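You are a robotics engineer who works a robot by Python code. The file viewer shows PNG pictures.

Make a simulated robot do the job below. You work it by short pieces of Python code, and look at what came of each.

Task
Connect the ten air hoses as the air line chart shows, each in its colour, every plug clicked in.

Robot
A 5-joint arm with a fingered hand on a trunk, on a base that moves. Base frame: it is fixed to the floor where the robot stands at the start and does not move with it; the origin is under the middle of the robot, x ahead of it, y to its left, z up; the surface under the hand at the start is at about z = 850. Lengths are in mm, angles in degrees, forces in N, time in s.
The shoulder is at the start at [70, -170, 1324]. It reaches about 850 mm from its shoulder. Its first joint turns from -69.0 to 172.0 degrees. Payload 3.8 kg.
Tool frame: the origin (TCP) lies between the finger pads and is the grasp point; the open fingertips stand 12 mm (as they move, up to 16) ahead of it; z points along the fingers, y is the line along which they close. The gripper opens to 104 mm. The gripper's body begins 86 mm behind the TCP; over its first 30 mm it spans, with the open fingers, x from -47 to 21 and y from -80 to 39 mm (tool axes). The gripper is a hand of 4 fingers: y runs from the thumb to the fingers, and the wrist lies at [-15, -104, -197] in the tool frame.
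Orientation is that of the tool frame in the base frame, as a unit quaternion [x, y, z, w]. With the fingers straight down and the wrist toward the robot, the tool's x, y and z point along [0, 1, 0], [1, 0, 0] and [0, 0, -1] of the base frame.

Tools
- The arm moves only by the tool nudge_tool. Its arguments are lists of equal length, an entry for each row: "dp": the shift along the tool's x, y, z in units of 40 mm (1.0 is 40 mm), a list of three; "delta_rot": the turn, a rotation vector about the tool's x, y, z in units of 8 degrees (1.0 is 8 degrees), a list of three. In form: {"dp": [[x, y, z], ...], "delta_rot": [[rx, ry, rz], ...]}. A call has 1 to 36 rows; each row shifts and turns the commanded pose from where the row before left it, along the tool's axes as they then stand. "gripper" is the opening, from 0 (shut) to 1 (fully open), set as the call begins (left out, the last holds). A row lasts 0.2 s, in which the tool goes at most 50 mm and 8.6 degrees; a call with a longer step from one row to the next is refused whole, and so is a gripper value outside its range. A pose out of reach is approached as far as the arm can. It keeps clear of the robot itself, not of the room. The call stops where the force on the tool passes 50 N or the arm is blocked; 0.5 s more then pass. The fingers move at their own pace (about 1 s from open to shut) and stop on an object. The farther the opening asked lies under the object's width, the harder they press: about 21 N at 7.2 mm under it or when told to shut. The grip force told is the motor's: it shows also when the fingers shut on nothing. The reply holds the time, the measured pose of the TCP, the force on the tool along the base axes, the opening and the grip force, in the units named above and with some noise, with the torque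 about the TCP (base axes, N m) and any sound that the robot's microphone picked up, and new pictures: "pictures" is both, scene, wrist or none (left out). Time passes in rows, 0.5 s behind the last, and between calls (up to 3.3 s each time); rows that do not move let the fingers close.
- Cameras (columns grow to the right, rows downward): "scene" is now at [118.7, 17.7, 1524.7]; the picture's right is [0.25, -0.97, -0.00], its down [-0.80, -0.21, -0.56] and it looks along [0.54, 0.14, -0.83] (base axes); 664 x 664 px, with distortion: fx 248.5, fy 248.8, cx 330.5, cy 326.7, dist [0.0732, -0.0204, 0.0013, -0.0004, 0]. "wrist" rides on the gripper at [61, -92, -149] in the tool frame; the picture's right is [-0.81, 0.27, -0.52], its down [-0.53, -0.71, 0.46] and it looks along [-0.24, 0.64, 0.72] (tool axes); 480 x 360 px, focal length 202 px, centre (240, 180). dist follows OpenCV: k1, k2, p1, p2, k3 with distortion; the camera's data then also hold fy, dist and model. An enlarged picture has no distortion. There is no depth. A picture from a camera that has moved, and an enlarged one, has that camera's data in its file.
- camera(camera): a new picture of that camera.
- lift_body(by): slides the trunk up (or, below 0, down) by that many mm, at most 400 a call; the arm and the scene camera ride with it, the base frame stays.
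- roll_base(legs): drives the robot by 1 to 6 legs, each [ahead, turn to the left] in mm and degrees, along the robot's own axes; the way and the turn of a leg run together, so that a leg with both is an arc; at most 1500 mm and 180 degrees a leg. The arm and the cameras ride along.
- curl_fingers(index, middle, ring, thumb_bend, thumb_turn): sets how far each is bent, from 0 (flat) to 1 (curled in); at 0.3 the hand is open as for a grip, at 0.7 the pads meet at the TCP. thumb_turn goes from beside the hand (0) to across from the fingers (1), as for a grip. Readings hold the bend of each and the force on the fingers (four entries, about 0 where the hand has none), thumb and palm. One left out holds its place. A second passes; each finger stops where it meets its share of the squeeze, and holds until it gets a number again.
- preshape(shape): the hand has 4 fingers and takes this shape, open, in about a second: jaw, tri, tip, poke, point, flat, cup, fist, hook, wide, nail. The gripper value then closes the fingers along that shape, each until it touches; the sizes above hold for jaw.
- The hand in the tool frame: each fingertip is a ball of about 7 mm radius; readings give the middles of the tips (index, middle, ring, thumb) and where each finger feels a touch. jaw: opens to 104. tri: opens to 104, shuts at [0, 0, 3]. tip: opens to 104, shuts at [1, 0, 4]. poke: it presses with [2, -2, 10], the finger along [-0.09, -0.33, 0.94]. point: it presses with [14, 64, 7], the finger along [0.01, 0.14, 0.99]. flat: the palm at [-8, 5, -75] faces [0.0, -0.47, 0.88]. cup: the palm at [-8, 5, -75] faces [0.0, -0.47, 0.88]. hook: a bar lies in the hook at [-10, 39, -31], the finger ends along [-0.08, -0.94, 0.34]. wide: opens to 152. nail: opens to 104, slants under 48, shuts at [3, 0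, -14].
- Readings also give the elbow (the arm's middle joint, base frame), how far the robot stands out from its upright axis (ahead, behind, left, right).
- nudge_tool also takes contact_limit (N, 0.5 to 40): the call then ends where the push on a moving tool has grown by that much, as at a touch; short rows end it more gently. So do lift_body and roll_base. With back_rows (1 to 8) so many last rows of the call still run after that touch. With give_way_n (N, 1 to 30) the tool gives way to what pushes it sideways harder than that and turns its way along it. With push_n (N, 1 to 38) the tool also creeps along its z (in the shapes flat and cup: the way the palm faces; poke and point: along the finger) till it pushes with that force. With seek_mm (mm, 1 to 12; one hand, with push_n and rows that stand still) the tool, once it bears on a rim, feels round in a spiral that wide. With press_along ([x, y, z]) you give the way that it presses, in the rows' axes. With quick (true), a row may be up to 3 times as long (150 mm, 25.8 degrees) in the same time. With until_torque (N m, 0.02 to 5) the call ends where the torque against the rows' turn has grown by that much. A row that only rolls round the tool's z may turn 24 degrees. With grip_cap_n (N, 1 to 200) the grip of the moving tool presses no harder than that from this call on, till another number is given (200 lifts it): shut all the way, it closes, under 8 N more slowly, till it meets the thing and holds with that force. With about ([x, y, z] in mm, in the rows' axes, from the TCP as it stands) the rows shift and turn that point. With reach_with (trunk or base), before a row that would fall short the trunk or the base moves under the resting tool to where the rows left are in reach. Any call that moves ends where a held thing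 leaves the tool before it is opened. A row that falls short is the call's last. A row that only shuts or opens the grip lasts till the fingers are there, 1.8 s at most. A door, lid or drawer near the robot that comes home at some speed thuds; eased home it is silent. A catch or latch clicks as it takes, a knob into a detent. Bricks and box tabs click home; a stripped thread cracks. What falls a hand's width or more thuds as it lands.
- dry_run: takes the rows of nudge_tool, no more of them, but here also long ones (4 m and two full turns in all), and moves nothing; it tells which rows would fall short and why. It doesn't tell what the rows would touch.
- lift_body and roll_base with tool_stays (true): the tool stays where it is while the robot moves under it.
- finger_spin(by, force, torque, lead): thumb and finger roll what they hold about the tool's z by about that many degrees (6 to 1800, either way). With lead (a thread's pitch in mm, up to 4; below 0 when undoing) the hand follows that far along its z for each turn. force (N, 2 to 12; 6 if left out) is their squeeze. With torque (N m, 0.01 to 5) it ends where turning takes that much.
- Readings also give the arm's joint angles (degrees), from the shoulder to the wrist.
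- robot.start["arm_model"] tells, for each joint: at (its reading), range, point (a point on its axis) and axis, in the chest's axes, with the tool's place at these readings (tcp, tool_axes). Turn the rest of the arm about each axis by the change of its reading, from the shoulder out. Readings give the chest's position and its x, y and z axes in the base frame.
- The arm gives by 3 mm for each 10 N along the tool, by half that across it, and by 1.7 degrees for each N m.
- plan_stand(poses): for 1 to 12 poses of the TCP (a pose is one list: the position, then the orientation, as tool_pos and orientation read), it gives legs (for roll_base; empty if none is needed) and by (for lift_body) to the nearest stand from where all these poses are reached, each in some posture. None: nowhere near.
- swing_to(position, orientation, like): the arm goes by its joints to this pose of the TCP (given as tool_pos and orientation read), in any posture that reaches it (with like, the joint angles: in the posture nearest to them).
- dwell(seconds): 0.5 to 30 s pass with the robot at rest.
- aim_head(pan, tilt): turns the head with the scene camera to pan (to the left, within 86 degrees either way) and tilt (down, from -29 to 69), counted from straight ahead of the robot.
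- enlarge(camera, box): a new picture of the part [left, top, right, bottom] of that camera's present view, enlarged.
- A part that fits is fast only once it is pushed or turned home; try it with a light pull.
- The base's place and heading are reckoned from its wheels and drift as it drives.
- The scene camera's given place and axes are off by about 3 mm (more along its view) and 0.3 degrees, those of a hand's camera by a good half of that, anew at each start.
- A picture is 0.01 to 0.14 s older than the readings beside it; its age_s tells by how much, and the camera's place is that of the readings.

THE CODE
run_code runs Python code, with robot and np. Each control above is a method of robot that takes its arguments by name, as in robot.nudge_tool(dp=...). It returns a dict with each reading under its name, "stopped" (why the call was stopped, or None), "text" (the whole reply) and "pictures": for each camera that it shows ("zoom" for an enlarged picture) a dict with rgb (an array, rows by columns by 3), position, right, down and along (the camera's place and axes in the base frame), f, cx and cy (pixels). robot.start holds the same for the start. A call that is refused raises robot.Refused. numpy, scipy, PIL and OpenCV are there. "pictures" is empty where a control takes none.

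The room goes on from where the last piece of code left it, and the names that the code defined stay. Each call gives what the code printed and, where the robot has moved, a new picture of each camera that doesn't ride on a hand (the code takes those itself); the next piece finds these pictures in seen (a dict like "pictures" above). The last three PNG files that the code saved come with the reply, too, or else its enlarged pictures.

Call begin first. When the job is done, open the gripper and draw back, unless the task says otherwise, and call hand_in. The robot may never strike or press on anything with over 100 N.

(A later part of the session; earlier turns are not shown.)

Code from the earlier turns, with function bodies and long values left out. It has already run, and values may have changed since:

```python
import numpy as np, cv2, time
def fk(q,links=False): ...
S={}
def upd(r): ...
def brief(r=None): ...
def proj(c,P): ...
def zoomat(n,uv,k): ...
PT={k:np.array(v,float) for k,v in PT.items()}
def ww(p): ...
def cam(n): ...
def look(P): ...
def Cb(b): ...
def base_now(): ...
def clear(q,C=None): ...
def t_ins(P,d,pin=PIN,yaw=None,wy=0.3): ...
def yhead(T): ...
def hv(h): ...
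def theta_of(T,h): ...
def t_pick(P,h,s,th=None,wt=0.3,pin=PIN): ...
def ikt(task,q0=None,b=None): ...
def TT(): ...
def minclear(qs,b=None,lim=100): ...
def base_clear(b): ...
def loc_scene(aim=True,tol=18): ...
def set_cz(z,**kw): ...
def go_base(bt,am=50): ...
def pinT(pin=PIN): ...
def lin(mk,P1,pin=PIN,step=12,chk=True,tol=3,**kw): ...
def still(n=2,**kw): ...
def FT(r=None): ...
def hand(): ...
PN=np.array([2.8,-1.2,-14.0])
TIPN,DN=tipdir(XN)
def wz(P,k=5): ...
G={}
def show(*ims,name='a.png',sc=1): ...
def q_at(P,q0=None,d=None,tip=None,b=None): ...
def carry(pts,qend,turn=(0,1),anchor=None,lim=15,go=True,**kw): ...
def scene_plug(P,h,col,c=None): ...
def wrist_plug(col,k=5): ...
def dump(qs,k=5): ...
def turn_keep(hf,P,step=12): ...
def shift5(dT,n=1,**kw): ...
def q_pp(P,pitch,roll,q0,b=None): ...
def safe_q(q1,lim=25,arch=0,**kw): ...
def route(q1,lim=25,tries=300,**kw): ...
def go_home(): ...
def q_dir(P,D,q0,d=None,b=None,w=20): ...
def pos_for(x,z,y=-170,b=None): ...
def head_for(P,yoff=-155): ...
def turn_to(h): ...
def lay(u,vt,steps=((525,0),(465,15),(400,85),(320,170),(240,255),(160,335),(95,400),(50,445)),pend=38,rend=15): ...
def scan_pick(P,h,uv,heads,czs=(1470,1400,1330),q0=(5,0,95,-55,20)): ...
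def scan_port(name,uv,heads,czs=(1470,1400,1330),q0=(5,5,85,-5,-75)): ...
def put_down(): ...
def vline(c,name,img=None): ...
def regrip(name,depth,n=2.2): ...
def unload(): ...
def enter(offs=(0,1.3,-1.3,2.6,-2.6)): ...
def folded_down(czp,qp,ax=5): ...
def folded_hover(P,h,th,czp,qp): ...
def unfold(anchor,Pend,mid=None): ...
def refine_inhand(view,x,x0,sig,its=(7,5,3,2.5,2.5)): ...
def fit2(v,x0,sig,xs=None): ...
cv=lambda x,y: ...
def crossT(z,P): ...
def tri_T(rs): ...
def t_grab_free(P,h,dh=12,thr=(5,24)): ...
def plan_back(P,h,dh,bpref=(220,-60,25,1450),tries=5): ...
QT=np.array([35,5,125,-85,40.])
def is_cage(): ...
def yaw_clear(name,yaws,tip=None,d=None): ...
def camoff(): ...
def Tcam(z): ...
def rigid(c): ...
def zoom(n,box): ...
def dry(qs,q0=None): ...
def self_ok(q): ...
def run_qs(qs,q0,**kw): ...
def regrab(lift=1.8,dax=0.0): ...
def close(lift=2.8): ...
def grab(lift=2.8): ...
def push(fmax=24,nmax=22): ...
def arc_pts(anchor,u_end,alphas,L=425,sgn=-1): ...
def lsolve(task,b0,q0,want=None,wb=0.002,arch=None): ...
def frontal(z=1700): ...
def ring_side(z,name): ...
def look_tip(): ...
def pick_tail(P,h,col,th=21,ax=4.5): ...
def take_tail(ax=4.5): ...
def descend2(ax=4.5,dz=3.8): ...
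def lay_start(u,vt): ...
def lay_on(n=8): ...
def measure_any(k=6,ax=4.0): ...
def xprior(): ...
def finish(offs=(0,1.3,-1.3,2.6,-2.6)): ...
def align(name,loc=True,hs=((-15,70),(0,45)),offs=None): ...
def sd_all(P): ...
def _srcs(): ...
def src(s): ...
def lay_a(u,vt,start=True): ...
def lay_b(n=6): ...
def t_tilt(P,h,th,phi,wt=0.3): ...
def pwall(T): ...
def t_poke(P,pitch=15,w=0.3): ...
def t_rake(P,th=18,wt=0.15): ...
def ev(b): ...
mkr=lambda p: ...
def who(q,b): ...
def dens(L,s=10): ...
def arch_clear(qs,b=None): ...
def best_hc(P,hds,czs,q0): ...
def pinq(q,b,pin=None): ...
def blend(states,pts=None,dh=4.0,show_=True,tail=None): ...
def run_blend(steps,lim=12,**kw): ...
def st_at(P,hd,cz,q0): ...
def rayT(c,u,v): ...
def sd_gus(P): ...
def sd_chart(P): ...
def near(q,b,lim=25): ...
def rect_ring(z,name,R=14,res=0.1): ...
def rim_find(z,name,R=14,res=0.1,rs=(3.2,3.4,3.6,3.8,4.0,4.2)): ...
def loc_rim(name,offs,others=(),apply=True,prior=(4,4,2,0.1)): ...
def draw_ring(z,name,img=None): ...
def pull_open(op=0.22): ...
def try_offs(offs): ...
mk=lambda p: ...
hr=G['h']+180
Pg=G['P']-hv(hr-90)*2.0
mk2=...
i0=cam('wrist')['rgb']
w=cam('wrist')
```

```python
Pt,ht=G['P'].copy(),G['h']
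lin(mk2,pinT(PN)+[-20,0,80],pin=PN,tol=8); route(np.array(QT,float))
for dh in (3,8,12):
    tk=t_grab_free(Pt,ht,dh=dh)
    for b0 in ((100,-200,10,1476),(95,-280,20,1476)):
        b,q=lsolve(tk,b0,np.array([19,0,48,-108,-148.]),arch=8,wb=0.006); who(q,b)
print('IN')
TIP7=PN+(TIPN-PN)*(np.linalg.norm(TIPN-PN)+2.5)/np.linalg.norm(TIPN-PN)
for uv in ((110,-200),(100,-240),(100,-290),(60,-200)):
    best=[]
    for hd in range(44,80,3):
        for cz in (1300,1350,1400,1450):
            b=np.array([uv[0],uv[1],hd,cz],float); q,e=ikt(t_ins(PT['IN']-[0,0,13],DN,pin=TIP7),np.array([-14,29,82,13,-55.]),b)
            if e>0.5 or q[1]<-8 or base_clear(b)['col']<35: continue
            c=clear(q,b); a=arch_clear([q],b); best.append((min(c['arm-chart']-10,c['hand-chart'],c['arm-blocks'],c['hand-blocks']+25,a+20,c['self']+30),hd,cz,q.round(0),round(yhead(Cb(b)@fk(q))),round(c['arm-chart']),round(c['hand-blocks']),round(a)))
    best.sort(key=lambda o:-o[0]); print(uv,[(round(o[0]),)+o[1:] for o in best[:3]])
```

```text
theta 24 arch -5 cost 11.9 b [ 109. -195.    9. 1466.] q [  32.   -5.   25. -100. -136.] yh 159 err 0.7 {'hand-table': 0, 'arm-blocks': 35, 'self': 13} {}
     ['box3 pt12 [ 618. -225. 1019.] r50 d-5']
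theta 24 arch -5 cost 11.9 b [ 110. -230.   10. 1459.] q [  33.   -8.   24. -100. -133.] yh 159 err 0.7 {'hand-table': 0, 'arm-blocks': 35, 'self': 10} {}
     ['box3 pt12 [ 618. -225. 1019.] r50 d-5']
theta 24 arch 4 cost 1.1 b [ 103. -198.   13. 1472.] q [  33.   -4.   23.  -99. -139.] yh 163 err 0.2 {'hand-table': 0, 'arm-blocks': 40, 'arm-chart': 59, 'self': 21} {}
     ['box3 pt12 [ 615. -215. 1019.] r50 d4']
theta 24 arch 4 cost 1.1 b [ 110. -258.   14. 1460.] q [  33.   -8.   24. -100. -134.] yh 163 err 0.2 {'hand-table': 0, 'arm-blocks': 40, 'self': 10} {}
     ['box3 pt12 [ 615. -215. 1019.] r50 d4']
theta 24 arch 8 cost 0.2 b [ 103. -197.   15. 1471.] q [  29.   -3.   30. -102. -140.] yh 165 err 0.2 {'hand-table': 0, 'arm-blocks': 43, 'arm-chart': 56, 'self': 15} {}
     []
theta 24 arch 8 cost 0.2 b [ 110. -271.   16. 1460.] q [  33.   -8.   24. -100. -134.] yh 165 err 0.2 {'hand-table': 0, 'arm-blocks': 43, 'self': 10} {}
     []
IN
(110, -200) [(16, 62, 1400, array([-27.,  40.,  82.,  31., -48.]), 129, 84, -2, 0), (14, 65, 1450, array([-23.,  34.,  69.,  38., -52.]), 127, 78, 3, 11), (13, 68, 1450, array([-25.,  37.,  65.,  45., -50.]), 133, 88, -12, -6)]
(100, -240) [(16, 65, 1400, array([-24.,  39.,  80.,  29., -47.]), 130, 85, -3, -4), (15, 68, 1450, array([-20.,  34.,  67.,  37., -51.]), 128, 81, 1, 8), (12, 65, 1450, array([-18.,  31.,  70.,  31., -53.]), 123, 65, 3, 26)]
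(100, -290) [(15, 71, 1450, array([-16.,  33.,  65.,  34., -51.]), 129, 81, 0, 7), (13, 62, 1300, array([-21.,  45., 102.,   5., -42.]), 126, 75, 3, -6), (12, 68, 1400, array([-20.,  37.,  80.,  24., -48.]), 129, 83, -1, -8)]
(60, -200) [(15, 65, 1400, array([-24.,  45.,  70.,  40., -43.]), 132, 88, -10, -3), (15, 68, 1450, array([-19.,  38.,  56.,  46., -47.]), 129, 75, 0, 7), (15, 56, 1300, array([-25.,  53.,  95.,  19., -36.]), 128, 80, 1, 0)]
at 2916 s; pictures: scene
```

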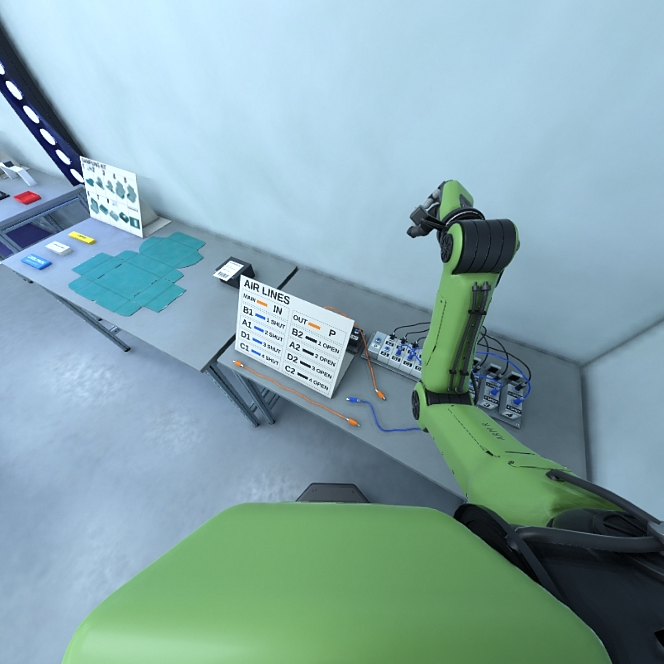

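```python
for hd,cz in ((62,1450),(65,1450),(68,1450),(62,1400),(59,1400)):
    b=np.array([105,-235,hd,cz],float)
    for dz in (50,-13):
        q,e=ikt(t_ins(PT['IN']+[0,0,dz],DN,pin=TIP7),np.array([-14,29,82,13,-55.]),b)
        print(hd,cz,dz,q.round(0),'yh %.0f'%yhead(Cb(b)@fk(q)),minclear([q],b,lim=50),round(arch_clear([q],b)),near(q,b,20))
go_base((106,-232,14))
loc_scene()
Pt2,ht2,im=scene_plug(Pt,ht,'orange'); show(im)
```

```text
62 1450 50 [-24.  38.  87.  22. -49.] yh 126 {'hand-blocks': 47, 'hand-chart': 31} 21 []
62 1450 -13 [-17.  28.  73.  26. -56.] yh 119 {'hand-table': 32, 'hand-blocks': 2, 'hand-chart': 11} 41 ['c:[13, 29, -83] [579, -40, 934] 11', 'c:[3, 5, -95] [582, -66, 946] 15', 'b:[2, -26, -15] [666, -55, 931] 2', 'b:[1, -38, -19] [669, -68, 933] 3', 'b:[2, -40, -35] [656, -77, 935] 4']
65 1450 50 [-26.  42.  83.  30. -46.] yh 133 {'hand-blocks': 41, 'hand-chart': 36} 4 []
65 1450 -13 [-19.  31.  70.  32. -53.] yh 124 {'hand-table': 32, 'arm-blocks': 42, 'hand-blocks': 3, 'hand-chart': 12} 23 ['c:[13, 29, -83] [580, -47, 934] 12', 'b:[2, -26, -15] [668, -55, 931] 3', 'b:[1, -38, -19] [672, -67, 933] 3', 'b:[2, -40, -35] [660, -77, 935] 4']
68 1450 50 [-29.  46.  78.  39. -43.] yh 140 {'hand-blocks': 35, 'hand-chart': 43} -2 []
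68 1450 -13 [-21.  35.  67.  38. -51.] yh 129 {'hand-table': 32, 'arm-blocks': 26, 'hand-blocks': -1, 'hand-chart': 15} 5 ['c:[13, 29, -83] [582, -55, 934] 15', 'b:[63, -98, -157] [598, -205, 899] -1', 'b:[1, -38, -19] [675, -66, 933] 3', 'b:[2, -26, -15] [670, -54, 931] 3']
62 1400 50 [-28.  49.  92.  25. -41.] yh 135 {'hand-blocks': 38, 'hand-chart': 38} -5 []
62 1400 -13 [-22.  35.  84.  22. -51.] yh 124 {'hand-table': 32, 'arm-blocks': 41, 'hand-blocks': 3, 'hand-chart': 12} 14 ['c:[13, 29, -83] [580, -48, 934] 12', 'b:[2, -26, -15] [668, -55, 931] 3', 'b:[1, -38, -19] [672, -67, 933] 3', 'b:[2, -40, -35] [660, -77, 935] 4']
59 1400 50 [-25.  42.  98.  13. -45.] yh 126 {'hand-blocks': 47, 'hand-chart': 31} 10 []
59 1400 -13 [-20.  30.  87.  16. -55.] yh 118 {'hand-table': 32, 'hand-blocks': 2, 'arm-chart': 49, 'hand-chart': 11} 38 ['c:[13, 29, -83] [579, -39, 934] 11', 'c:[3, 5, -95] [582, -65, 946] 14', 'b:[2, -26, -15] [666, -55, 931] 2', 'b:[1, -38, -19] [668, -68, 933] 3', 'b:[2, -40, -35] [655, -77, 935] 4']
legs [[0.0, 21.0], [137.0, 0.0], [0.0, -33.0]]
base [ 108.16 -230.42   14.18 1479.72]
frame: n 3 shift [ 1.04 -2.78  0.   -0.29] rms 0.03
scene plug [ 490.31 -269.23  856.5 ] -114.6 0.6
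at 2922 s; pictures: scene, a.png
```

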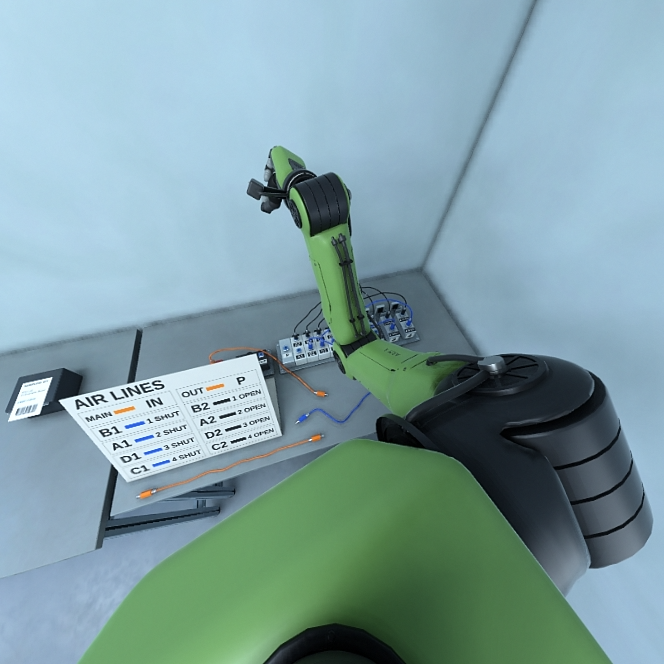

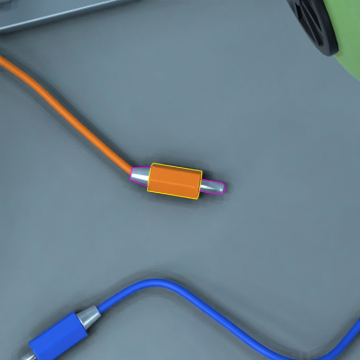

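```python
Pt=Pt2.copy(); ht=ht2
im=pick_tail(Pt,ht+7,'orange',th=22)
print(G['P'],G['h'],minclear([S['q']]),arch_clear([S['q']])); show(im,cam('wrist')['rgb'])
```

```text
cost 3.5 b [ 106. -232.   14. 1458.] q [  32.   -6.   28. -103. -134.] yh 163 err 0.9 {'hand-table': 0, 'arm-blocks': 41, 'self': 9} {}

1451.6199967169307 [  30.24   -6.02   31.61 -105.63 -134.08]
hover [  30.72   -8.8    37.47 -111.2  -132.18] 0.022170583006637934
[ 9.38 34.82 58.95]
wrist plug [ 486.9  -269.93  856.5 ] -114.8 0.6 moved [-3.4 -0.7  0. ]
[ 486.9  -269.93  856.5 ] -114.80524248982377 {'hand-table': 57, 'arm-blocks': 99, 'hand-blocks': 69, 'arm-chart': 28, 'hand-chart': 38, 'self': -2} 30.12460966276958
at 2932 s; pictures: scene, a.png
```

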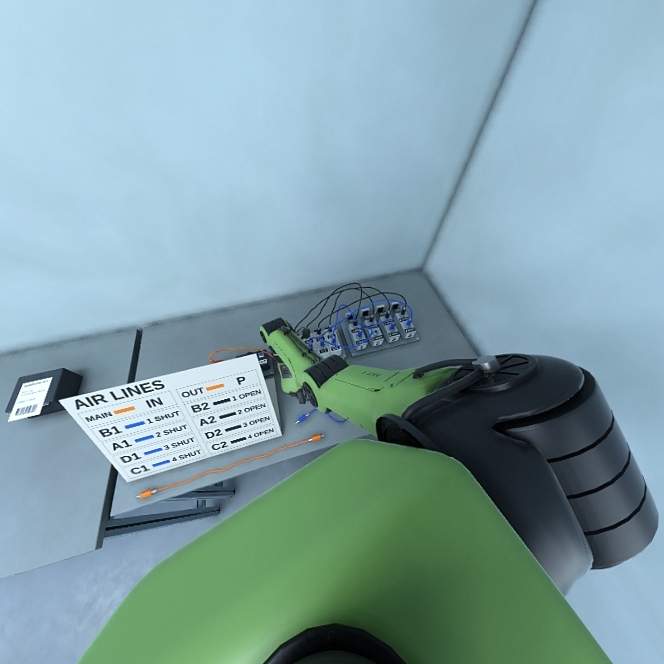

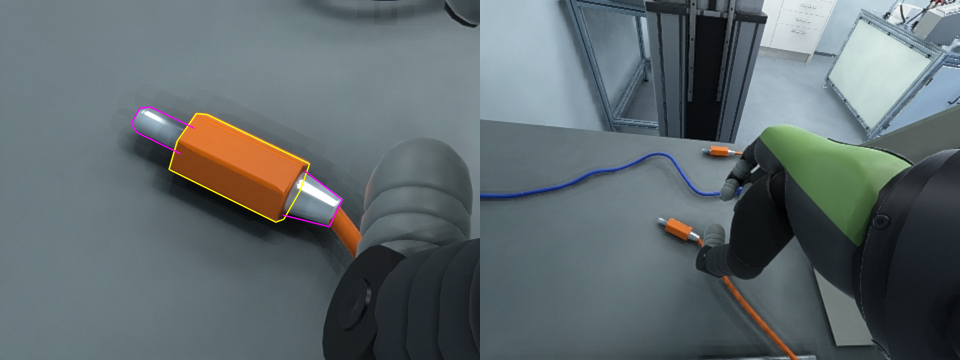

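```python
ax=6.5; h_true=G['h']; Pin_=G['P']-hv(h_true)*ax; G['h']=h_true+6; G['P']=Pin_+hv(G['h'])*ax
im=take_tail(ax=ax); print(G['x'],G['d'],G['tip']); show(im,cam('wrist')['rgb'])
```

```text
grasp posture [  29.43   -6.55   34.94 -108.64 -132.12] 0.137264136969566
[  29.8   -6.5   34.  -108.4 -132.1] [-0.23 -0.27 37.97]
above [0.13 0.67 9.87] theta 26.8 y [-0.95  0.32  0.  ] want [-0.95  0.32  0.  ]
down [0.19 0.01 0.61] [0.25 0.51 3.38] [0.1, 0.0, 0.0, 0.0, 2.0, 0.0] [None, None, None, [-1.8, -22.5, -6.9]]
close at [-0.29  0.44  4.7 ] [0.   0.18 0.03]
w 8.9 ff 3.4 fF [4.2, 0.0, 0.0, 0.1, 4.5, 0.0] tips [4.3, 11.0, -14.9] [2.8, -14.5, -14.9]
w 8.4 ff 4.1 fF [3.7, 0.1, 0.0, 0.0, 3.6, 0.0] tips [3.6, 10.1, -13.4] [2.8, -14.5, -14.9]
inhand [ 5.81 -0.05  3.09 13.02 -0.61 -0.96] score 0.45 [0.44, 0.45, 0.45] cage True
w 8.4 ff 4.2 fF [3.8, 0.0, 0.0, 0.0, 3.6, 0.0] tips [3.6, 10.1, -13.4] [2.8, -14.5, -14.9]
[ 5.81 -0.05  3.09 13.02 -0.61 -0.96] [ 0.97 -0.01  0.23] [33.1  -1.59 -3.82]
at 2948 s; pictures: scene, a.png
```

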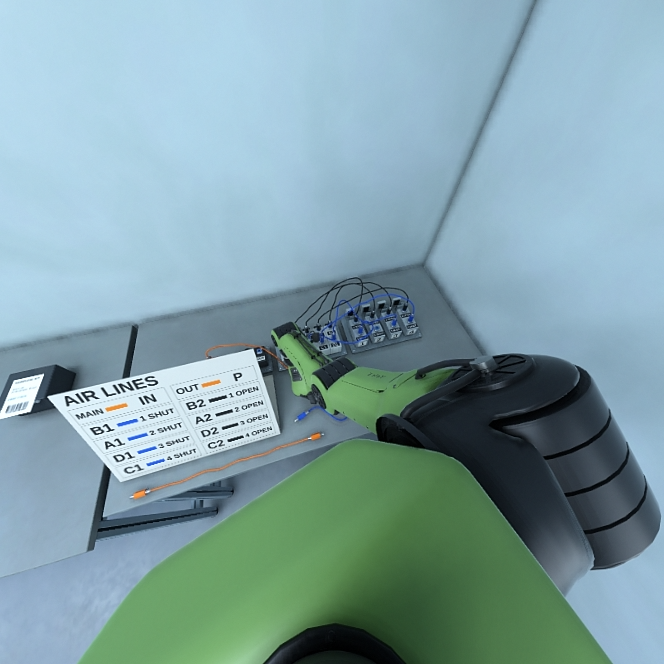

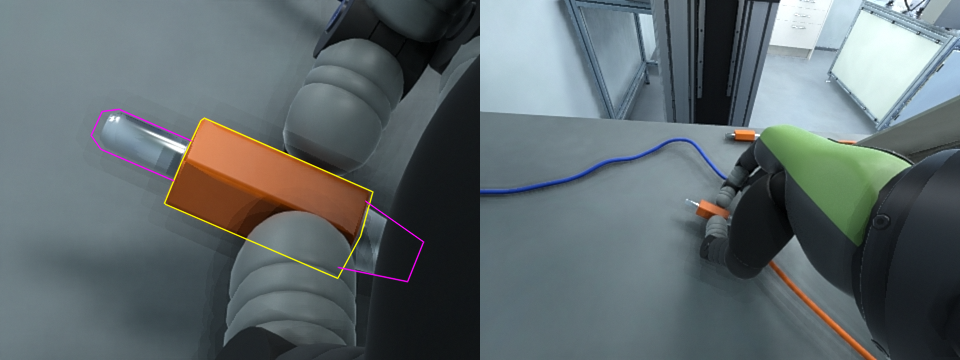

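```python
im=regrab(lift=2.8,dax=2.2); still(8,gripper=0.0,grip_cap_n=11); hand(); print(is_cage(),G['x'],G['d'],G['tip']); show(im)
```

```text
set down at 861.7551123420691 [0.83 1.17 2.3 ]
down [ 0.58 -0.62  4.05] [-0.35 -0.21 -0.28]
close at [-0.21  1.11  6.16] [-0.39 -0.    0.1 ]
w 7.9 ff 7.9 fF [7.2, 0.1, 0.1, 0.1, 7.9, 0.1] tips [3.2, 11.2, -13.6] [2.8, -13.8, -15.4]
w 7.1 ff 10.0 fF [8.7, 0.1, 0.0, 0.1, 9.5, 0.0] tips [4.4, 10.0, -13.1] [2.8, -13.8, -15.4]
inhand [ 6.45 -0.13  3.51 10.75 -1.66 -1.38] score 0.41 [0.41, 0.41, 0.41] cage True
w 7.1 ff 11.3 fF [8.8, 0.1, 0.0, 0.0, 9.5, 0.0] tips [4.4, 10.0, -13.1] [2.8, -13.8, -15.4]
True [ 6.45 -0.13  3.51 10.75 -1.66 -1.38] [ 0.98 -0.03  0.19] [34.01 -2.27 -4.5 ]
at 2964 s; pictures: scene, a.png
```

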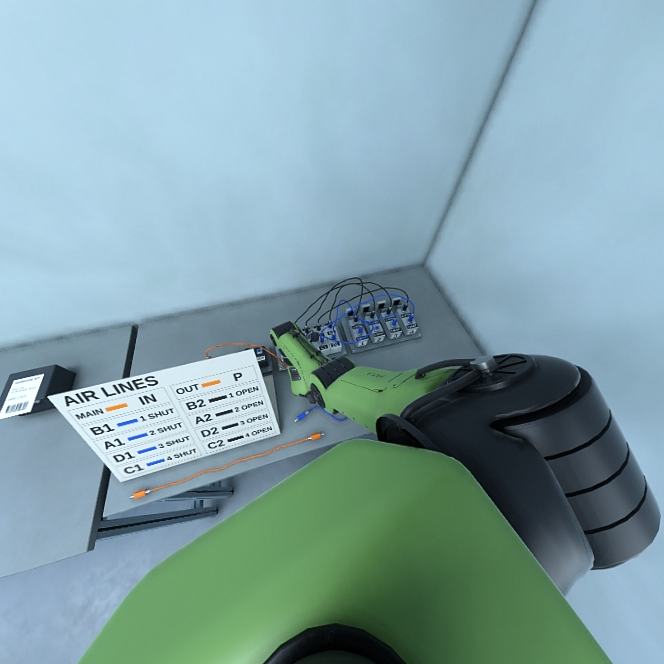

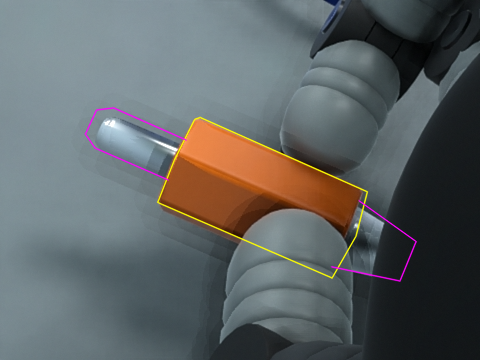

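```python
ANC=PT['MAIN']+[0,0,40]
def st_pp(P,hd,cz,pitch,roll,q0):
    b=base_now(); b[2:]=hd,cz; q,e=q_pp(np.array(P,float),pitch,roll,np.array(q0,float),b)
    if e>1.5: print('err',e)
    return (hd,cz,q)
print(base_now(),S['q'],pinT(PN))
s0=st_pp((500,-255,930),14,1478,-35,-134,S['q'])
s1=st_pp((535,-245,985),18,1478,5,-132,(10,0,90,-100,-130))
s2=st_pp((570,-235,1010),24,1478,40,-115,(-5,5,110,-65,-115))
s3=st_at((600,-215,1000),36,1478,(-20,20,112,-10,-65))
print(s0,s1,s2,s3)
steps=blend([s0,s1,s2,s3],tail=ANC)
```

```text
[ 105.43 -231.41   14.51 1452.22] [  28.8   -6.8   37.4 -110.4 -131.8] [ 491.22 -261.15  874.6 ]
err 12.977862381876532
(14, 1478, array([  21.47,   -7.61,   58.29, -114.  , -133.32])) (18, 1478, array([   0.24,   -6.52,  106.66, -101.9 , -132.  ])) (24, 1478, array([ -15.26,   -1.58,  117.37,  -62.11, -115.  ])) (36, 1478, array([-29.89,  21.97, 103.86,   9.94, -63.05]))
14 1478 [  17.   -8.   67. -112. -133.] P [ 506. -252.  918.] d [-0.4 -0.9  0.1] mid [ 506. -249.  892.] {'hand-table': 16, 'self': -18} 19 | {'self': -17} 31 L 318
15 1478 [  11.   -7.   82. -112. -133.] P [ 515. -250.  940.] d [-0.4 -0.9 -0. ] mid [ 515. -260.  940.] {'self': -17} 49 | {'self': -8} 54 L 310
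17 1478 [   5.   -7.   96. -108. -132.] P [ 525. -247.  963.] d [-0.4 -0.9 -0.2] mid [ 525. -257.  963.] {'self': -8} 57 | {'self': -1} 60 L 304
18 1478 [   0.   -7.  107. -102. -132.] P [ 535. -245.  985.] d [-0.4 -0.9 -0.3] mid [ 535. -255.  985.] {'self': -1} 47 | {'self': 3} 52 L 301
21 1478 [  -9.   -5.  115.  -82. -123.] P [ 553. -240.  997.] d [-0.4 -0.8 -0.5] mid [ 551. -263.  997.] {'self': 3} 29 | {'self': 10} 42 L 294
24 1478 [ -15.   -2.  117.  -62. -115.] P [ 570. -235. 1010.] d [-0.3 -0.7 -0.7] mid [ 569. -259. 1010.] {'self': -9} 20 | {'hand-chart': 41, 'self': -9} 36 L 291
27 1478 [ -21.    2.  117.  -44. -102.] P [ 577. -230. 1016.] d [-0.2 -0.5 -0.8] mid [ 576. -255. 1016.] {'hand-chart': 41, 'self': -11} 19 | {'hand-chart': 38, 'self': -3} 36 L 290
30 1478 [-25.   8. 114. -26. -89.] P [ 583. -225. 1021.] d [-0.1 -0.4 -0.9] mid [ 583. -250. 1021.] {'hand-chart': 38, 'self': -3} 17 | {'hand-chart': 39, 'self': 21} 35 L 290
33 1478 [-28.  15. 110.  -8. -76.] P [ 590. -220. 1027.] d [-0.  -0.2 -1. ] mid [ 590. -246. 1027.] {'hand-chart': 39, 'self': 21} 13 | {} 32 L 291
36 1478 [-30.  22. 104.  10. -63.] P [ 597. -215. 1032.] d [ 0.  0. -1.] mid [ 597. -241. 1032.] {} 8 | {} 30 L 291
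at 2964 s; pictures: none, as the robot has not moved
```

```python
set_cz(1478,contact_limit=4); brief()
s0=st_pp((503,-255,935),21,1478,-28,-138,S['q'])
s1=st_pp((535,-245,985),26,1478,5,-134,(10,0,90,-100,-130))
s2=st_pp((570,-235,1010),31,1478,40,-115,(-5,5,110,-65,-115))
s3=st_at((600,-215,1000),40,1478,(-20,20,112,-10,-65))
steps=blend([s0,s1,s2,s3],tail=ANC,dh=3)
```

```text
t 2965.8 p [553.8, -50.5, 886.6] q [  28.4   -6.8   38.6 -111.1 -131.9] F [-0.4, -0.6, 0.3] w 7.1 ff 11.2 base [187.8, -171.1, 37.9] cz 1476.4 stop None
   >> touch: [[1.5, 5.6, -7.0], -, -, [2.5, -9.3, -9.8]]
err 15.951405842905574
17 1477 [  15.   -6.   68. -112. -133.] P [ 496. -259.  906.] d [-0.3 -0.9  0.1] mid [ 494. -273.  906.] {'hand-table': 38, 'self': -13} 18 | {'hand-table': 42, 'arm-chart': 44, 'self': -7} 28 L 330
19 1478 [  11.   -5.   76. -112. -135.] P [ 501. -256.  915.] d [-0.3 -1.   0.1] mid [ 500. -271.  914.] {'hand-table': 42, 'arm-chart': 44, 'self': -7} 28 | {'arm-chart': 39, 'self': 2} 37 L 324
21 1478 [   9.   -4.   82. -112. -137.] P [ 506. -254.  923.] d [-0.2 -1.   0. ] mid [ 505. -269.  922.] {'arm-chart': 39, 'self': 2} 37 | {'arm-chart': 35, 'self': 8} 46 L 319
24 1478 [   2.   -2.   98. -109. -136.] P [ 521. -249.  954.] d [-0.2 -1.  -0.1] mid [ 519. -267.  954.] {'arm-chart': 35, 'self': 8} 62 | {'self': 18} 63 L 307
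26 1478 [  -4.   -0.  111. -102. -134.] P [ 535. -245.  985.] d [-0.2 -1.  -0.2] mid [ 534. -264.  985.] {'self': 18} 45 | {'self': 27} 54 L 300
28 1478 [ -13.    3.  118.  -81. -124.] P [ 553. -240.  997.] d [-0.2 -0.9 -0.4] mid [ 552. -259.  997.] {'self': 17} 33 | {'self': 17} 45 L 293
31 1478 [ -21.    7.  120.  -59. -115.] P [ 570. -235. 1010.] d [-0.1 -0.8 -0.6] mid [ 569. -255. 1010.] {'self': 16} 23 | {'self': 21} 39 L 289
33 1478 [ -26.   12.  118.  -40. -100.] P [ 577. -230. 1016.] d [-0.1 -0.7 -0.8] mid [ 576. -249. 1016.] {'self': 21} 22 | {'hand-chart': 44, 'self': 41} 36 L 289
36 1478 [-30.  18. 115. -20. -86.] P [ 583. -225. 1021.] d [-0.  -0.5 -0.9] mid [ 583. -244. 1021.] {'hand-chart': 44, 'self': 41} 18 | {} 33 L 289
38 1478 [-33.  25. 109.  -1. -71.] P [ 590. -221. 1027.] d [ 0.  -0.2 -1. ] mid [ 590. -240. 1027.] {} 13 | {} 29 L 290
40 1478 [-34.  31. 101.  18. -56.] P [ 597. -216. 1032.] d [ 0. -0. -1.] mid [ 597. -235. 1032.] {} 11 | {} 27 L 291
at 2966 s; pictures: scene
```

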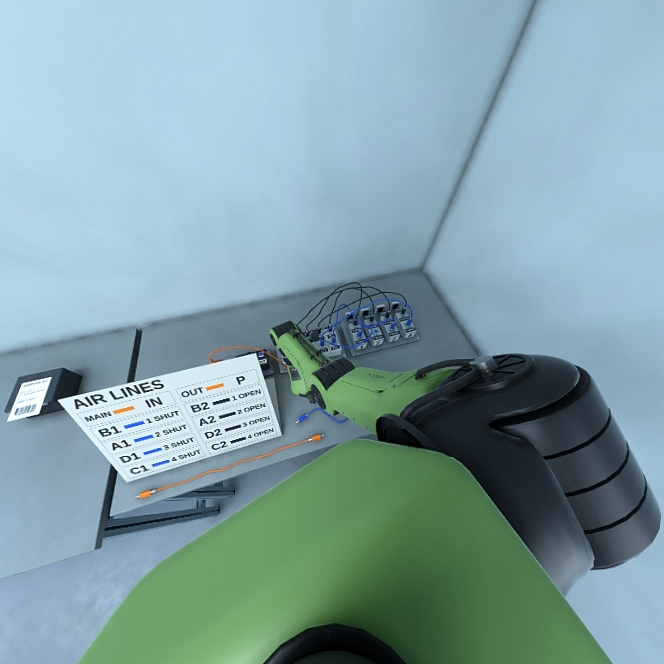

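```python
run_blend(steps[:6]); hand(); print(is_cage(),FT())
c=cam('scene'); i1=zoomat('scene',proj(c,ww([600,-170,980])),3)['rgb']
run_blend(steps[6:]); hand(); print(is_cage(),FT())
c=look(ww([600,-150,950])); z=zoomat('scene',proj(c,ww([620,-130,980])),3); show(i1,z['rgb'],cam('wrist')['rgb'])
```

```text
w 7.2 ff 11.1 fF [8.6, 0.0, 0.0, 0.0, 9.6, 0.1] tips [4.4, 10.0, -13.1] [2.8, -13.8, -15.4]
True [-0.89  0.71 -1.  ]
w 6.5 ff 10.7 fF [8.6, 0.0, 0.1, 0.0, 10.1, 0.0] tips [4.4, 10.0, -13.1] [4.5, -13.1, -14.7]
True [ 0.12 -0.49  0.  ]
at 2987 s; pictures: scene, a.png
```

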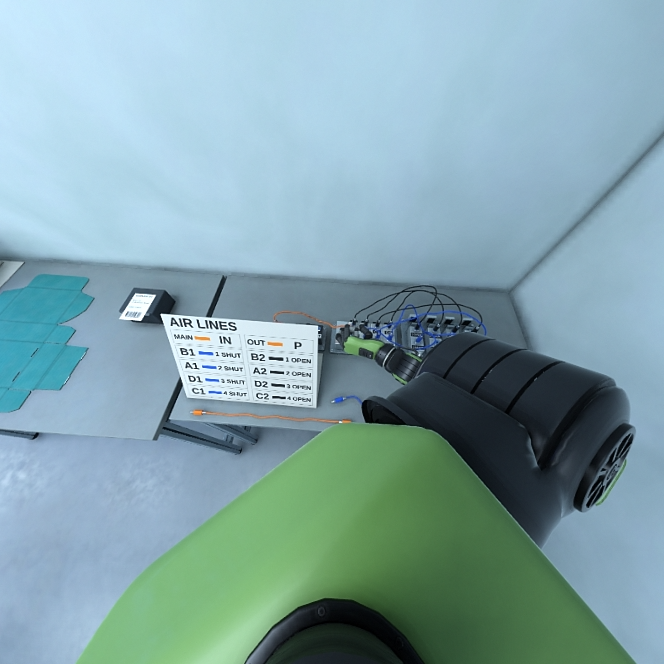

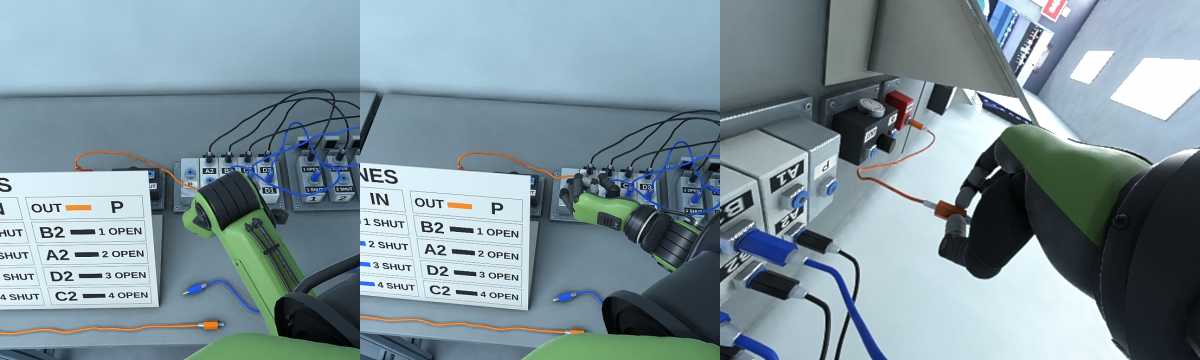

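```python
z1=wz(pinT(PN)+[0,10,-25],3); z2=zoomat('scene',proj(c,ww(pinT(PN)+[0,20,0])),8); z3=zoom('wrist',[110,90,290,225])
show(z1['rgb'],z2['rgb'],z3['rgb'])
```

```text
at 2987 s; pictures: a.png
```

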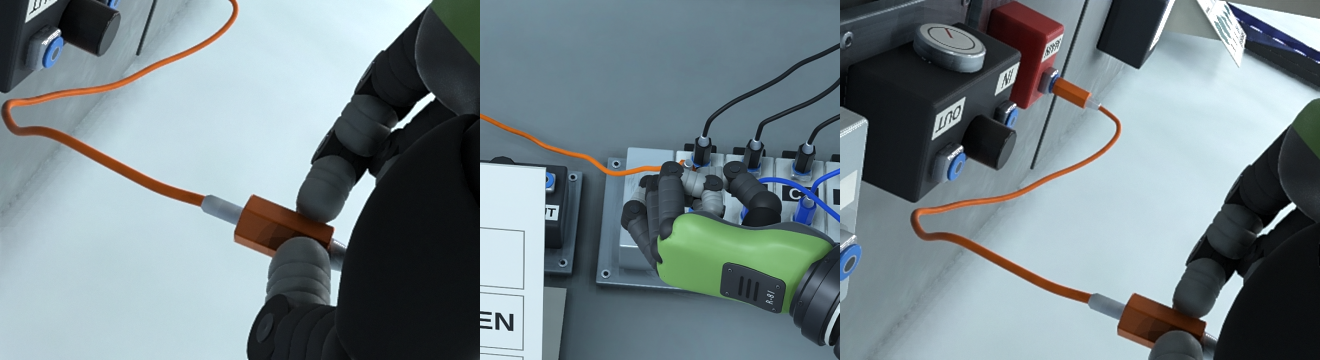

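```python
b0=base_now(); bb=b0.copy(); bb[:2]-=hv(b0[2])[:2]*80; print(bb)
for hd,cz in ((59,1420),(62,1450),(62,1400),(65,1450),(65,1400),(62,1350)):
    b=bb.copy(); b[2:]=hd,cz
    for dz in (50,-13):
        q,e=q_at(PT['IN']+[0,0,dz],np.array([-14,29,82,13,-55.]),b=b)
        print(hd,cz,dz,q.round(0),'yh %.0f'%yhead(Cb(b)@fk(q)),minclear([q],b,lim=50),round(arch_clear([q],b)))
for hd in (16,22,28):
  for cz in (1478,1420):
    b=bb.copy(); b[2:]=hd,cz
    q,e=q_at(np.array([525,-300,905.]),np.array([-20,5,100,0,-75.]),b=b); q2,e2=q_pp(np.array([505,-300,950.]),10,-125,np.array([0,0,100,-90,-125.]),b)
    print(hd,cz,q.round(0),round(e,1),minclear([q],b,lim=50),round(arch_clear([q],b)),'|',q2.round(0),round(e2,1),minclear([q2],b,lim=50),round(arch_clear([q2],b)),((Cb(b)@fk(q2))[:3,:3]@G['d']).round(2))
```

```text
[  44.97 -282.42   40.15 1476.12]
59 1420 50 [ -9.  31.  85.   6. -51.] yh 112 {'arm-chart': 22, 'hand-chart': 9} 58
59 1420 -13 [ -4.  25.  70.  16. -57.] yh 110 {'hand-table': 28, 'hand-blocks': 2, 'arm-chart': 26, 'hand-chart': 7} 72
62 1450 50 [-10.  33.  77.  16. -50.] yh 116 {'arm-chart': 32, 'hand-chart': 19} 50
62 1450 -13 [ -3.  26.  60.  25. -56.] yh 112 {'hand-table': 28, 'hand-blocks': 2, 'arm-chart': 35, 'hand-chart': 9} 63
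62 1400 50 [-14.  40.  87.  11. -43.] yh 120 {'arm-chart': 42, 'hand-chart': 29} 29
62 1400 -13 [ -9.  31.  74.  17. -51.] yh 115 {'hand-table': 28, 'hand-blocks': 2, 'arm-chart': 44, 'hand-chart': 13} 52
65 1450 50 [-13.  38.  75.  22. -45.] yh 121 {'hand-blocks': 49, 'arm-chart': 47, 'hand-chart': 31} 34
65 1450 -13 [ -5.  29.  58.  29. -53.] yh 116 {'hand-table': 28, 'hand-blocks': 2, 'arm-chart': 47, 'hand-chart': 13} 48
65 1400 50 [-18.  46.  83.  21. -38.] yh 128 {'hand-blocks': 41, 'hand-chart': 34} 9
65 1400 -13 [-12.  36.  72.  23. -47.] yh 120 {'hand-table': 28, 'arm-blocks': 45, 'hand-blocks': 2, 'hand-chart': 13} 33
62 1350 50 [-18.  50.  94.  12. -34.] yh 126 {'hand-blocks': 43, 'hand-chart': 33} -1
62 1350 -13 [-13.  38.  85.  12. -45.] yh 119 {'hand-table': 28, 'arm-blocks': 48, 'hand-blocks': 2, 'hand-chart': 13} 36
16 1478 [-15.  -7.  77.  20. -89.] 0.0 {'hand-table': 35, 'self': -18} 80 | [   3.   -6.   96.  -89. -125.] 0.0 {'self': 3} 59 [-0.48 -0.81 -0.33]
16 1420 [-19.  -9.  93.   9. -91.] 0.0 {'hand-table': 35, 'self': -45} 80 | [   4.   -7.  106. -101. -125.] 0.0 {'self': 0} 58 [-0.48 -0.81 -0.33]
22 1478 [-18.  -0.  80.  20. -82.] 0.0 {'hand-table': 35, 'self': -11} 84 | [  -0.   -2.  100.  -89. -125.] 0.0 {'self': 21} 66 [-0.39 -0.88 -0.27]
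22 1420 [-22.  -0.  96.   9. -82.] 0.0 {'hand-table': 35, 'self': -18} 84 | [   1.   -2.  110. -101. -125.] 0.0 {'self': 20} 66 [-0.39 -0.88 -0.27]
28 1478 [-21.   7.  81.  22. -76.] 0.0 {'hand-table': 35, 'self': 20} 88 | [  -4.    3.  103.  -89. -125.] 0.0 {'self': 40} 68 [-0.29 -0.93 -0.22]
28 1420 [-26.  10.  97.  12. -74.] 0.0 {'hand-table': 35, 'self': 30} 89 | [  -3.    4.  113. -101. -125.] 0.0 {'self': 42} 68 [-0.29 -0.93 -0.21]
at 2987 s; pictures: none, as the robot has not moved
```

```python
r=upd(robot.roll_base(legs=[[-80.,0.]])); print(r['stopped'],pinT(PN),base_now())
sa=st_pp((520,-290,985),31,1477,40,-115,(-15,5,110,-60,-115))
sb=st_pp((500,-315,960),26,1477,10,-125,(-3,3,103,-89,-125))
steps=blend([sa,sb],tail=ANC,dh=3)
run_blend(steps); hand(); print(FT())
c=look(ww([600,-200,950])); z=zoomat('scene',proj(c,ww([580,-170,950])),3); show(z['rgb'],cam('wrist')['rgb'])
```

```text
None [ 535.98 -265.7  1030.55] [  46.2  -282.22   40.17 1476.72]
38 1477 [-32.  25. 107.   0. -71.] P [ 532. -272. 1020.] d [ 0.  -0.2 -1. ] mid [ 532. -252. 1020.] {} 46 | {} 35 L 352
36 1477 [-29.  18. 112. -18. -86.] P [ 528. -278. 1008.] d [-0.  -0.5 -0.9] mid [ 528. -258. 1008.] {} 50 | {} 40 L 351
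33 1477 [ -25.   12.  114.  -36. -100.] P [ 524. -284.  997.] d [-0.1 -0.7 -0.7] mid [ 524. -265.  996.] {'self': 42} 53 | {'self': 42} 44 L 351
31 1477 [ -20.    8.  114.  -55. -115.] P [ 520. -290.  985.] d [-0.1 -0.8 -0.6] mid [ 520. -271.  985.] {'self': 26} 56 | {'self': 26} 48 L 352
28 1477 [ -13.    5.  112.  -73. -120.] P [ 510. -302.  972.] d [-0.2 -0.9 -0.4] mid [ 510. -282.  972.] {'self': 26} 62 | {'self': 29} 55 L 363
26 1477 [  -5.    3.  106.  -91. -125.] P [ 500. -315.  960.] d [-0.3 -0.9 -0.2] mid [ 501. -295.  960.] {'self': 29} 67 | {'self': 39} 61 L 376
w 6.5 ff 11.2 fF [8.7, 0.1, 0.0, 0.1, 9.7, 0.0] tips [2.5, 10.0, -13.3] [1.8, -12.1, -15.6]
[ 0.62  0.17 -0.2 ]
at 3002 s; pictures: scene, a.png
```

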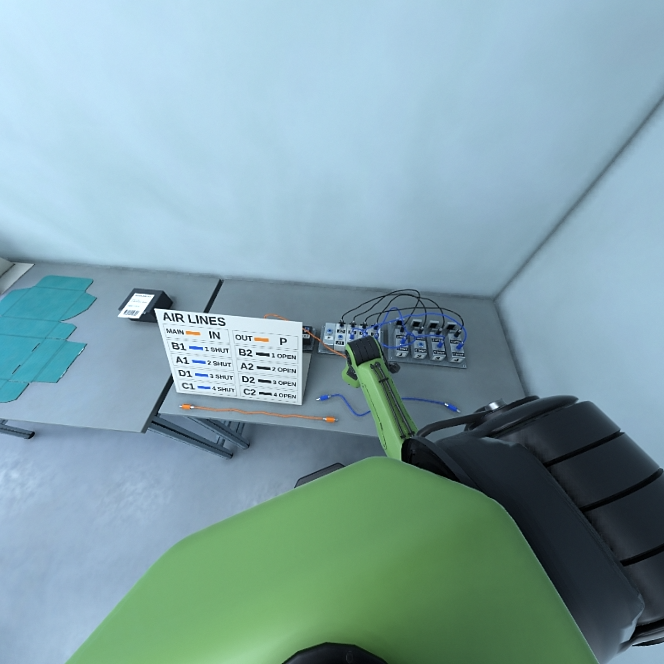

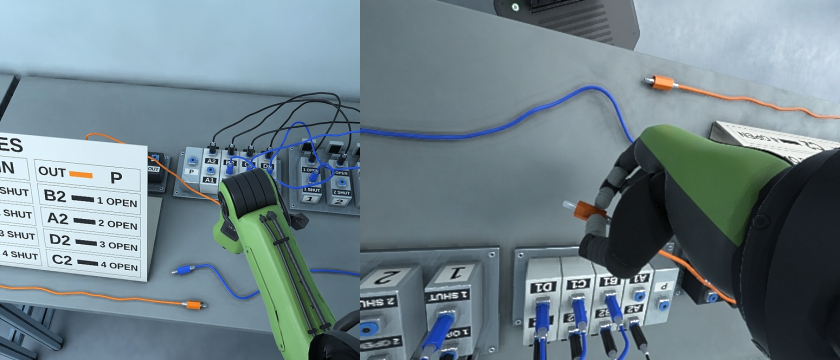

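```python
sc=st_pp((490,-345,950),26,1477,10,-125,S['q'])
carry([],sc[2],contact_limit=2.0); still(2); print(FT(),np.linalg.norm(pinT(PN-22*DN)-ANC))
i0=cam('wrist')['rgb']
sd_=st_pp((497,-335,945),26,1477,45,-110,(-15,5,100,-45,-110))
se=st_at((505,-312,903),28,1477,(-21,7,81,22,-76))
steps=blend([sd_,se],tail=ANC,dh=3)
show(i0)
```

```text
carry rows 5 poserr 0 anchor 0 {'hand-table': 69, 'self': 42}
[ 0.55  0.43 -0.02] 408.0122988286452
26 1477 [ -15.    6.  110.  -72. -120.] P [ 492. -342.  949.] d [-0.3 -0.9 -0.4] mid [ 492. -342.  949.] {'self': 29} 77 | {'self': 29} 77 L 405
26 1477 [ -20.    6.  109.  -55. -115.] P [ 494. -339.  947.] d [-0.3 -0.8 -0.5] mid [ 494. -339.  947.] {'self': 19} 82 | {'self': 19} 82 L 402
26 1477 [ -24.    7.  107.  -38. -110.] P [ 497. -335.  945.] d [-0.2 -0.7 -0.7] mid [ 497. -335.  945.] {'self': 17} 87 | {'self': 17} 87 L 401
27 1477 [-26.   7. 101. -17. -98.] P [ 499. -327.  942.] d [-0.2 -0.5 -0.8] mid [ 498. -332.  942.] {'self': 17} 98 | {'self': 18} 98 L 397
27 1477 [-26.   7.  93.   4. -87.] P [ 500. -319.  939.] d [-0.1 -0.3 -1. ] mid [ 500. -325.  939.] {'self': 18} 103 | {'self': 19} 104 L 395
28 1477 [-24.   7.  82.  24. -75.] P [ 502. -311.  935.] d [-0.  0. -1.] mid [ 501. -317.  935.] {'hand-table': 33, 'self': 19} 104 | {'hand-table': 33, 'self': 20} 106 L 394
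at 3004 s; pictures: scene, a.png
```

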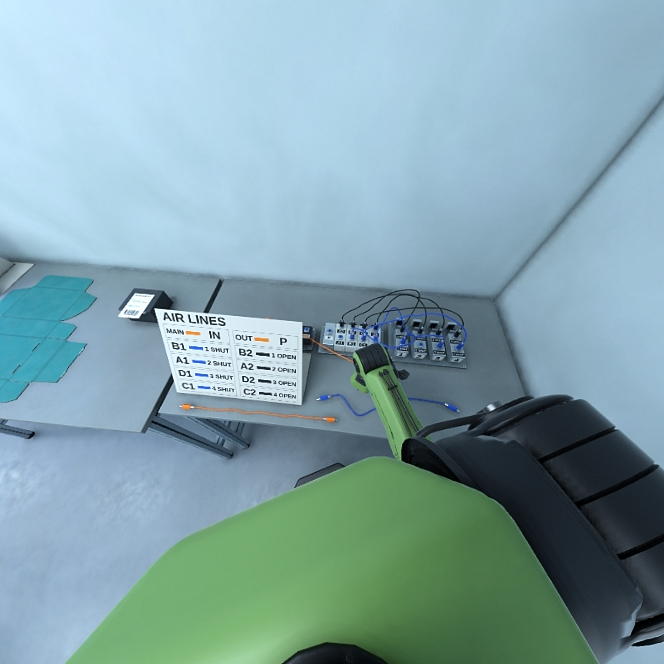

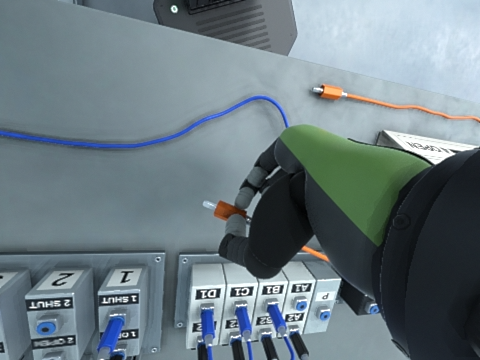

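```python
sd_=st_pp((500,-328,945),26,1477,45,-110,(-15,5,100,-45,-110))
se=st_at((514,-297,903),29,1477,(-21,7,81,22,-76))
steps=blend([sd_,se],tail=ANC,dh=3,show_=False)
run_blend(steps); hand(); print(FT(),is_cage())
c=cam('scene'); z=zoomat('scene',proj(c,ww([560,-200,950])),4); show(z['rgb'],cam('wrist')['rgb'])
```

```text
w 6.0 ff 10.8 fF [9.0, 0.0, 0.0, 0.0, 9.7, 0.0] tips [3.6, 10.0, -13.3] [3.1, -12.7, -15.5]
[-0.17  0.62  0.1 ] True
at 3013 s; pictures: scene, a.png
```

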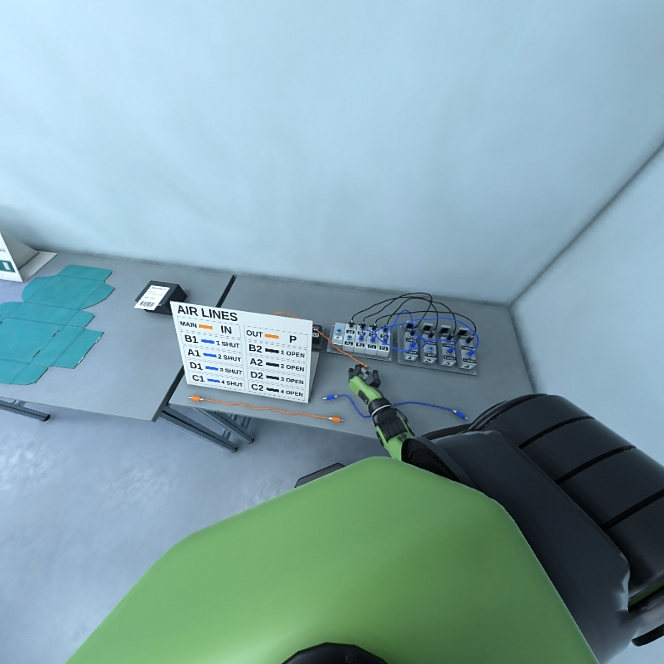

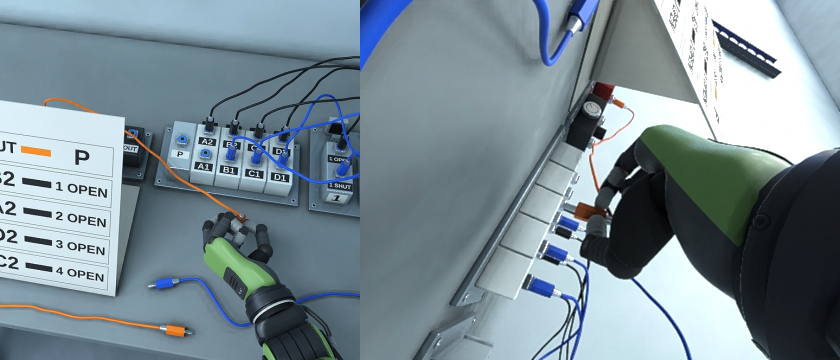

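```python
s1=st_at((565,-240,935),38,1477,(-20,15,85,15,-65))
s2=st_at((620,-170,942),50,1460,(-17,25,80,20,-57))
s3=st_at((652,-105,946),59,1435,(-16,35,80,20,-48))
s4=st_at((658,-40,955),65,1410,(-17,44,82,21,-40))
steps=blend([s1,s2,s3,s4],tail=ANC,dh=3)
```

```text
32 1477 [-22.   9.  83.  21. -73.] P [ 529. -277.  946.] d [ 0.  0. -1.] mid [ 528. -302.  946.] {'hand-table': 33, 'self': 19} 82 | {'hand-table': 43, 'self': 31} 85 L 352
35 1477 [-21.  12.  84.  20. -70.] P [ 545. -259.  957.] d [-0.  0. -1.] mid [ 546. -285.  957.] {'hand-table': 43, 'self': 31} 68 | {'self': 45} 68 L 330
38 1477 [-20.  15.  86.  18. -68.] P [ 561. -240.  967.] d [-0. -0. -1.] mid [ 563. -267.  968.] {'self': 45} 50 | {} 52 L 308
40 1474 [-20.  18.  85.  18. -65.] P [ 573. -226.  969.] d [ 0.  0. -1.] mid [ 574. -248.  972.] {} 38 | {} 40 L 292
43 1470 [-19.  20.  85.  19. -63.] P [ 584. -212.  970.] d [ 0.  0. -1.] mid [ 586. -235.  974.] {} 26 | {} 30 L 276
45 1467 [-19.  23.  84.  19. -60.] P [ 595. -199.  972.] d [ 0.  0. -1.] mid [ 598. -222.  975.] {'hand-blocks': 37} 14 | {} 28 L 260
48 1463 [-19.  25.  83.  19. -58.] P [ 606. -185.  973.] d [ 0.  0. -1.] mid [ 609. -208.  976.] {'hand-blocks': 34} 12 | {} 35 L 244
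50 1460 [-18.  28.  82.  20. -55.] P [ 617. -171.  974.] d [ 0.  0. -1.] mid [ 621. -195.  978.] {'hand-blocks': 38} 19 | {'hand-chart': 44} 33 L 229
52 1454 [-18.  31.  82.  21. -53.] P [ 625. -155.  975.] d [ 0.  0. -1.] mid [ 629. -178.  982.] {'hand-chart': 44} 16 | {'hand-chart': 42} 22 L 212
54 1448 [-18.  33.  81.  22. -50.] P [ 633. -139.  976.] d [ 0.  0. -1.] mid [ 638. -162.  983.] {'hand-chart': 42} 3 | {'hand-chart': 44} 13 L 196
57 1441 [-18.  36.  80.  23. -48.] P [ 641. -123.  977.] d [ 0.  0. -1.] mid [ 647. -146.  984.] {'hand-chart': 44} -6 | {} 6 L 179
59 1435 [-18.  38.  79.  24. -46.] P [ 649. -107.  978.] d [ 0.  0. -1.] mid [ 655. -130.  985.] {} -13 | {} -4 L 164
61 1427 [-18.  40.  80.  23. -44.] P [651. -85. 981.] d [-0.  0. -1.] mid [ 657. -106.  990.] {'hand-blocks': 44} -13 | {'hand-blocks': 43} -1 L 144
63 1418 [-18.  42.  80.  23. -42.] P [653. -64. 984.] d [-0.  0. -1.] mid [660. -85. 993.] {'hand-blocks': 39} -8 | {'hand-blocks': 39, 'hand-chart': 39} 1 L 126
65 1410 [-17.  44.  80.  23. -40.] P [655. -42. 987.] d [ 0.  0. -1.] mid [663. -63. 996.] {'hand-blocks': 39, 'hand-chart': 39} -2 | {'hand-blocks': 37, 'hand-chart': 32} 7 L 108
at 3013 s; pictures: none, as the robot has not moved
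```

```python
run_blend(steps[:8]); hand(); print(FT(),is_cage())
c=cam('scene'); z=zoomat('scene',proj(c,ww([660,-100,950])),4); show(z['rgb'],cam('wrist')['rgb'])
```

```text
w 5.9 ff 11.0 fF [8.6, 0.1, 0.0, 0.0, 9.1, 0.0] tips [3.6, 10.0, -13.3] [3.6, -13.9, -14.9]
[ 1.   -0.97 -0.3 ] True
at 3028 s; pictures: scene, a.png
```

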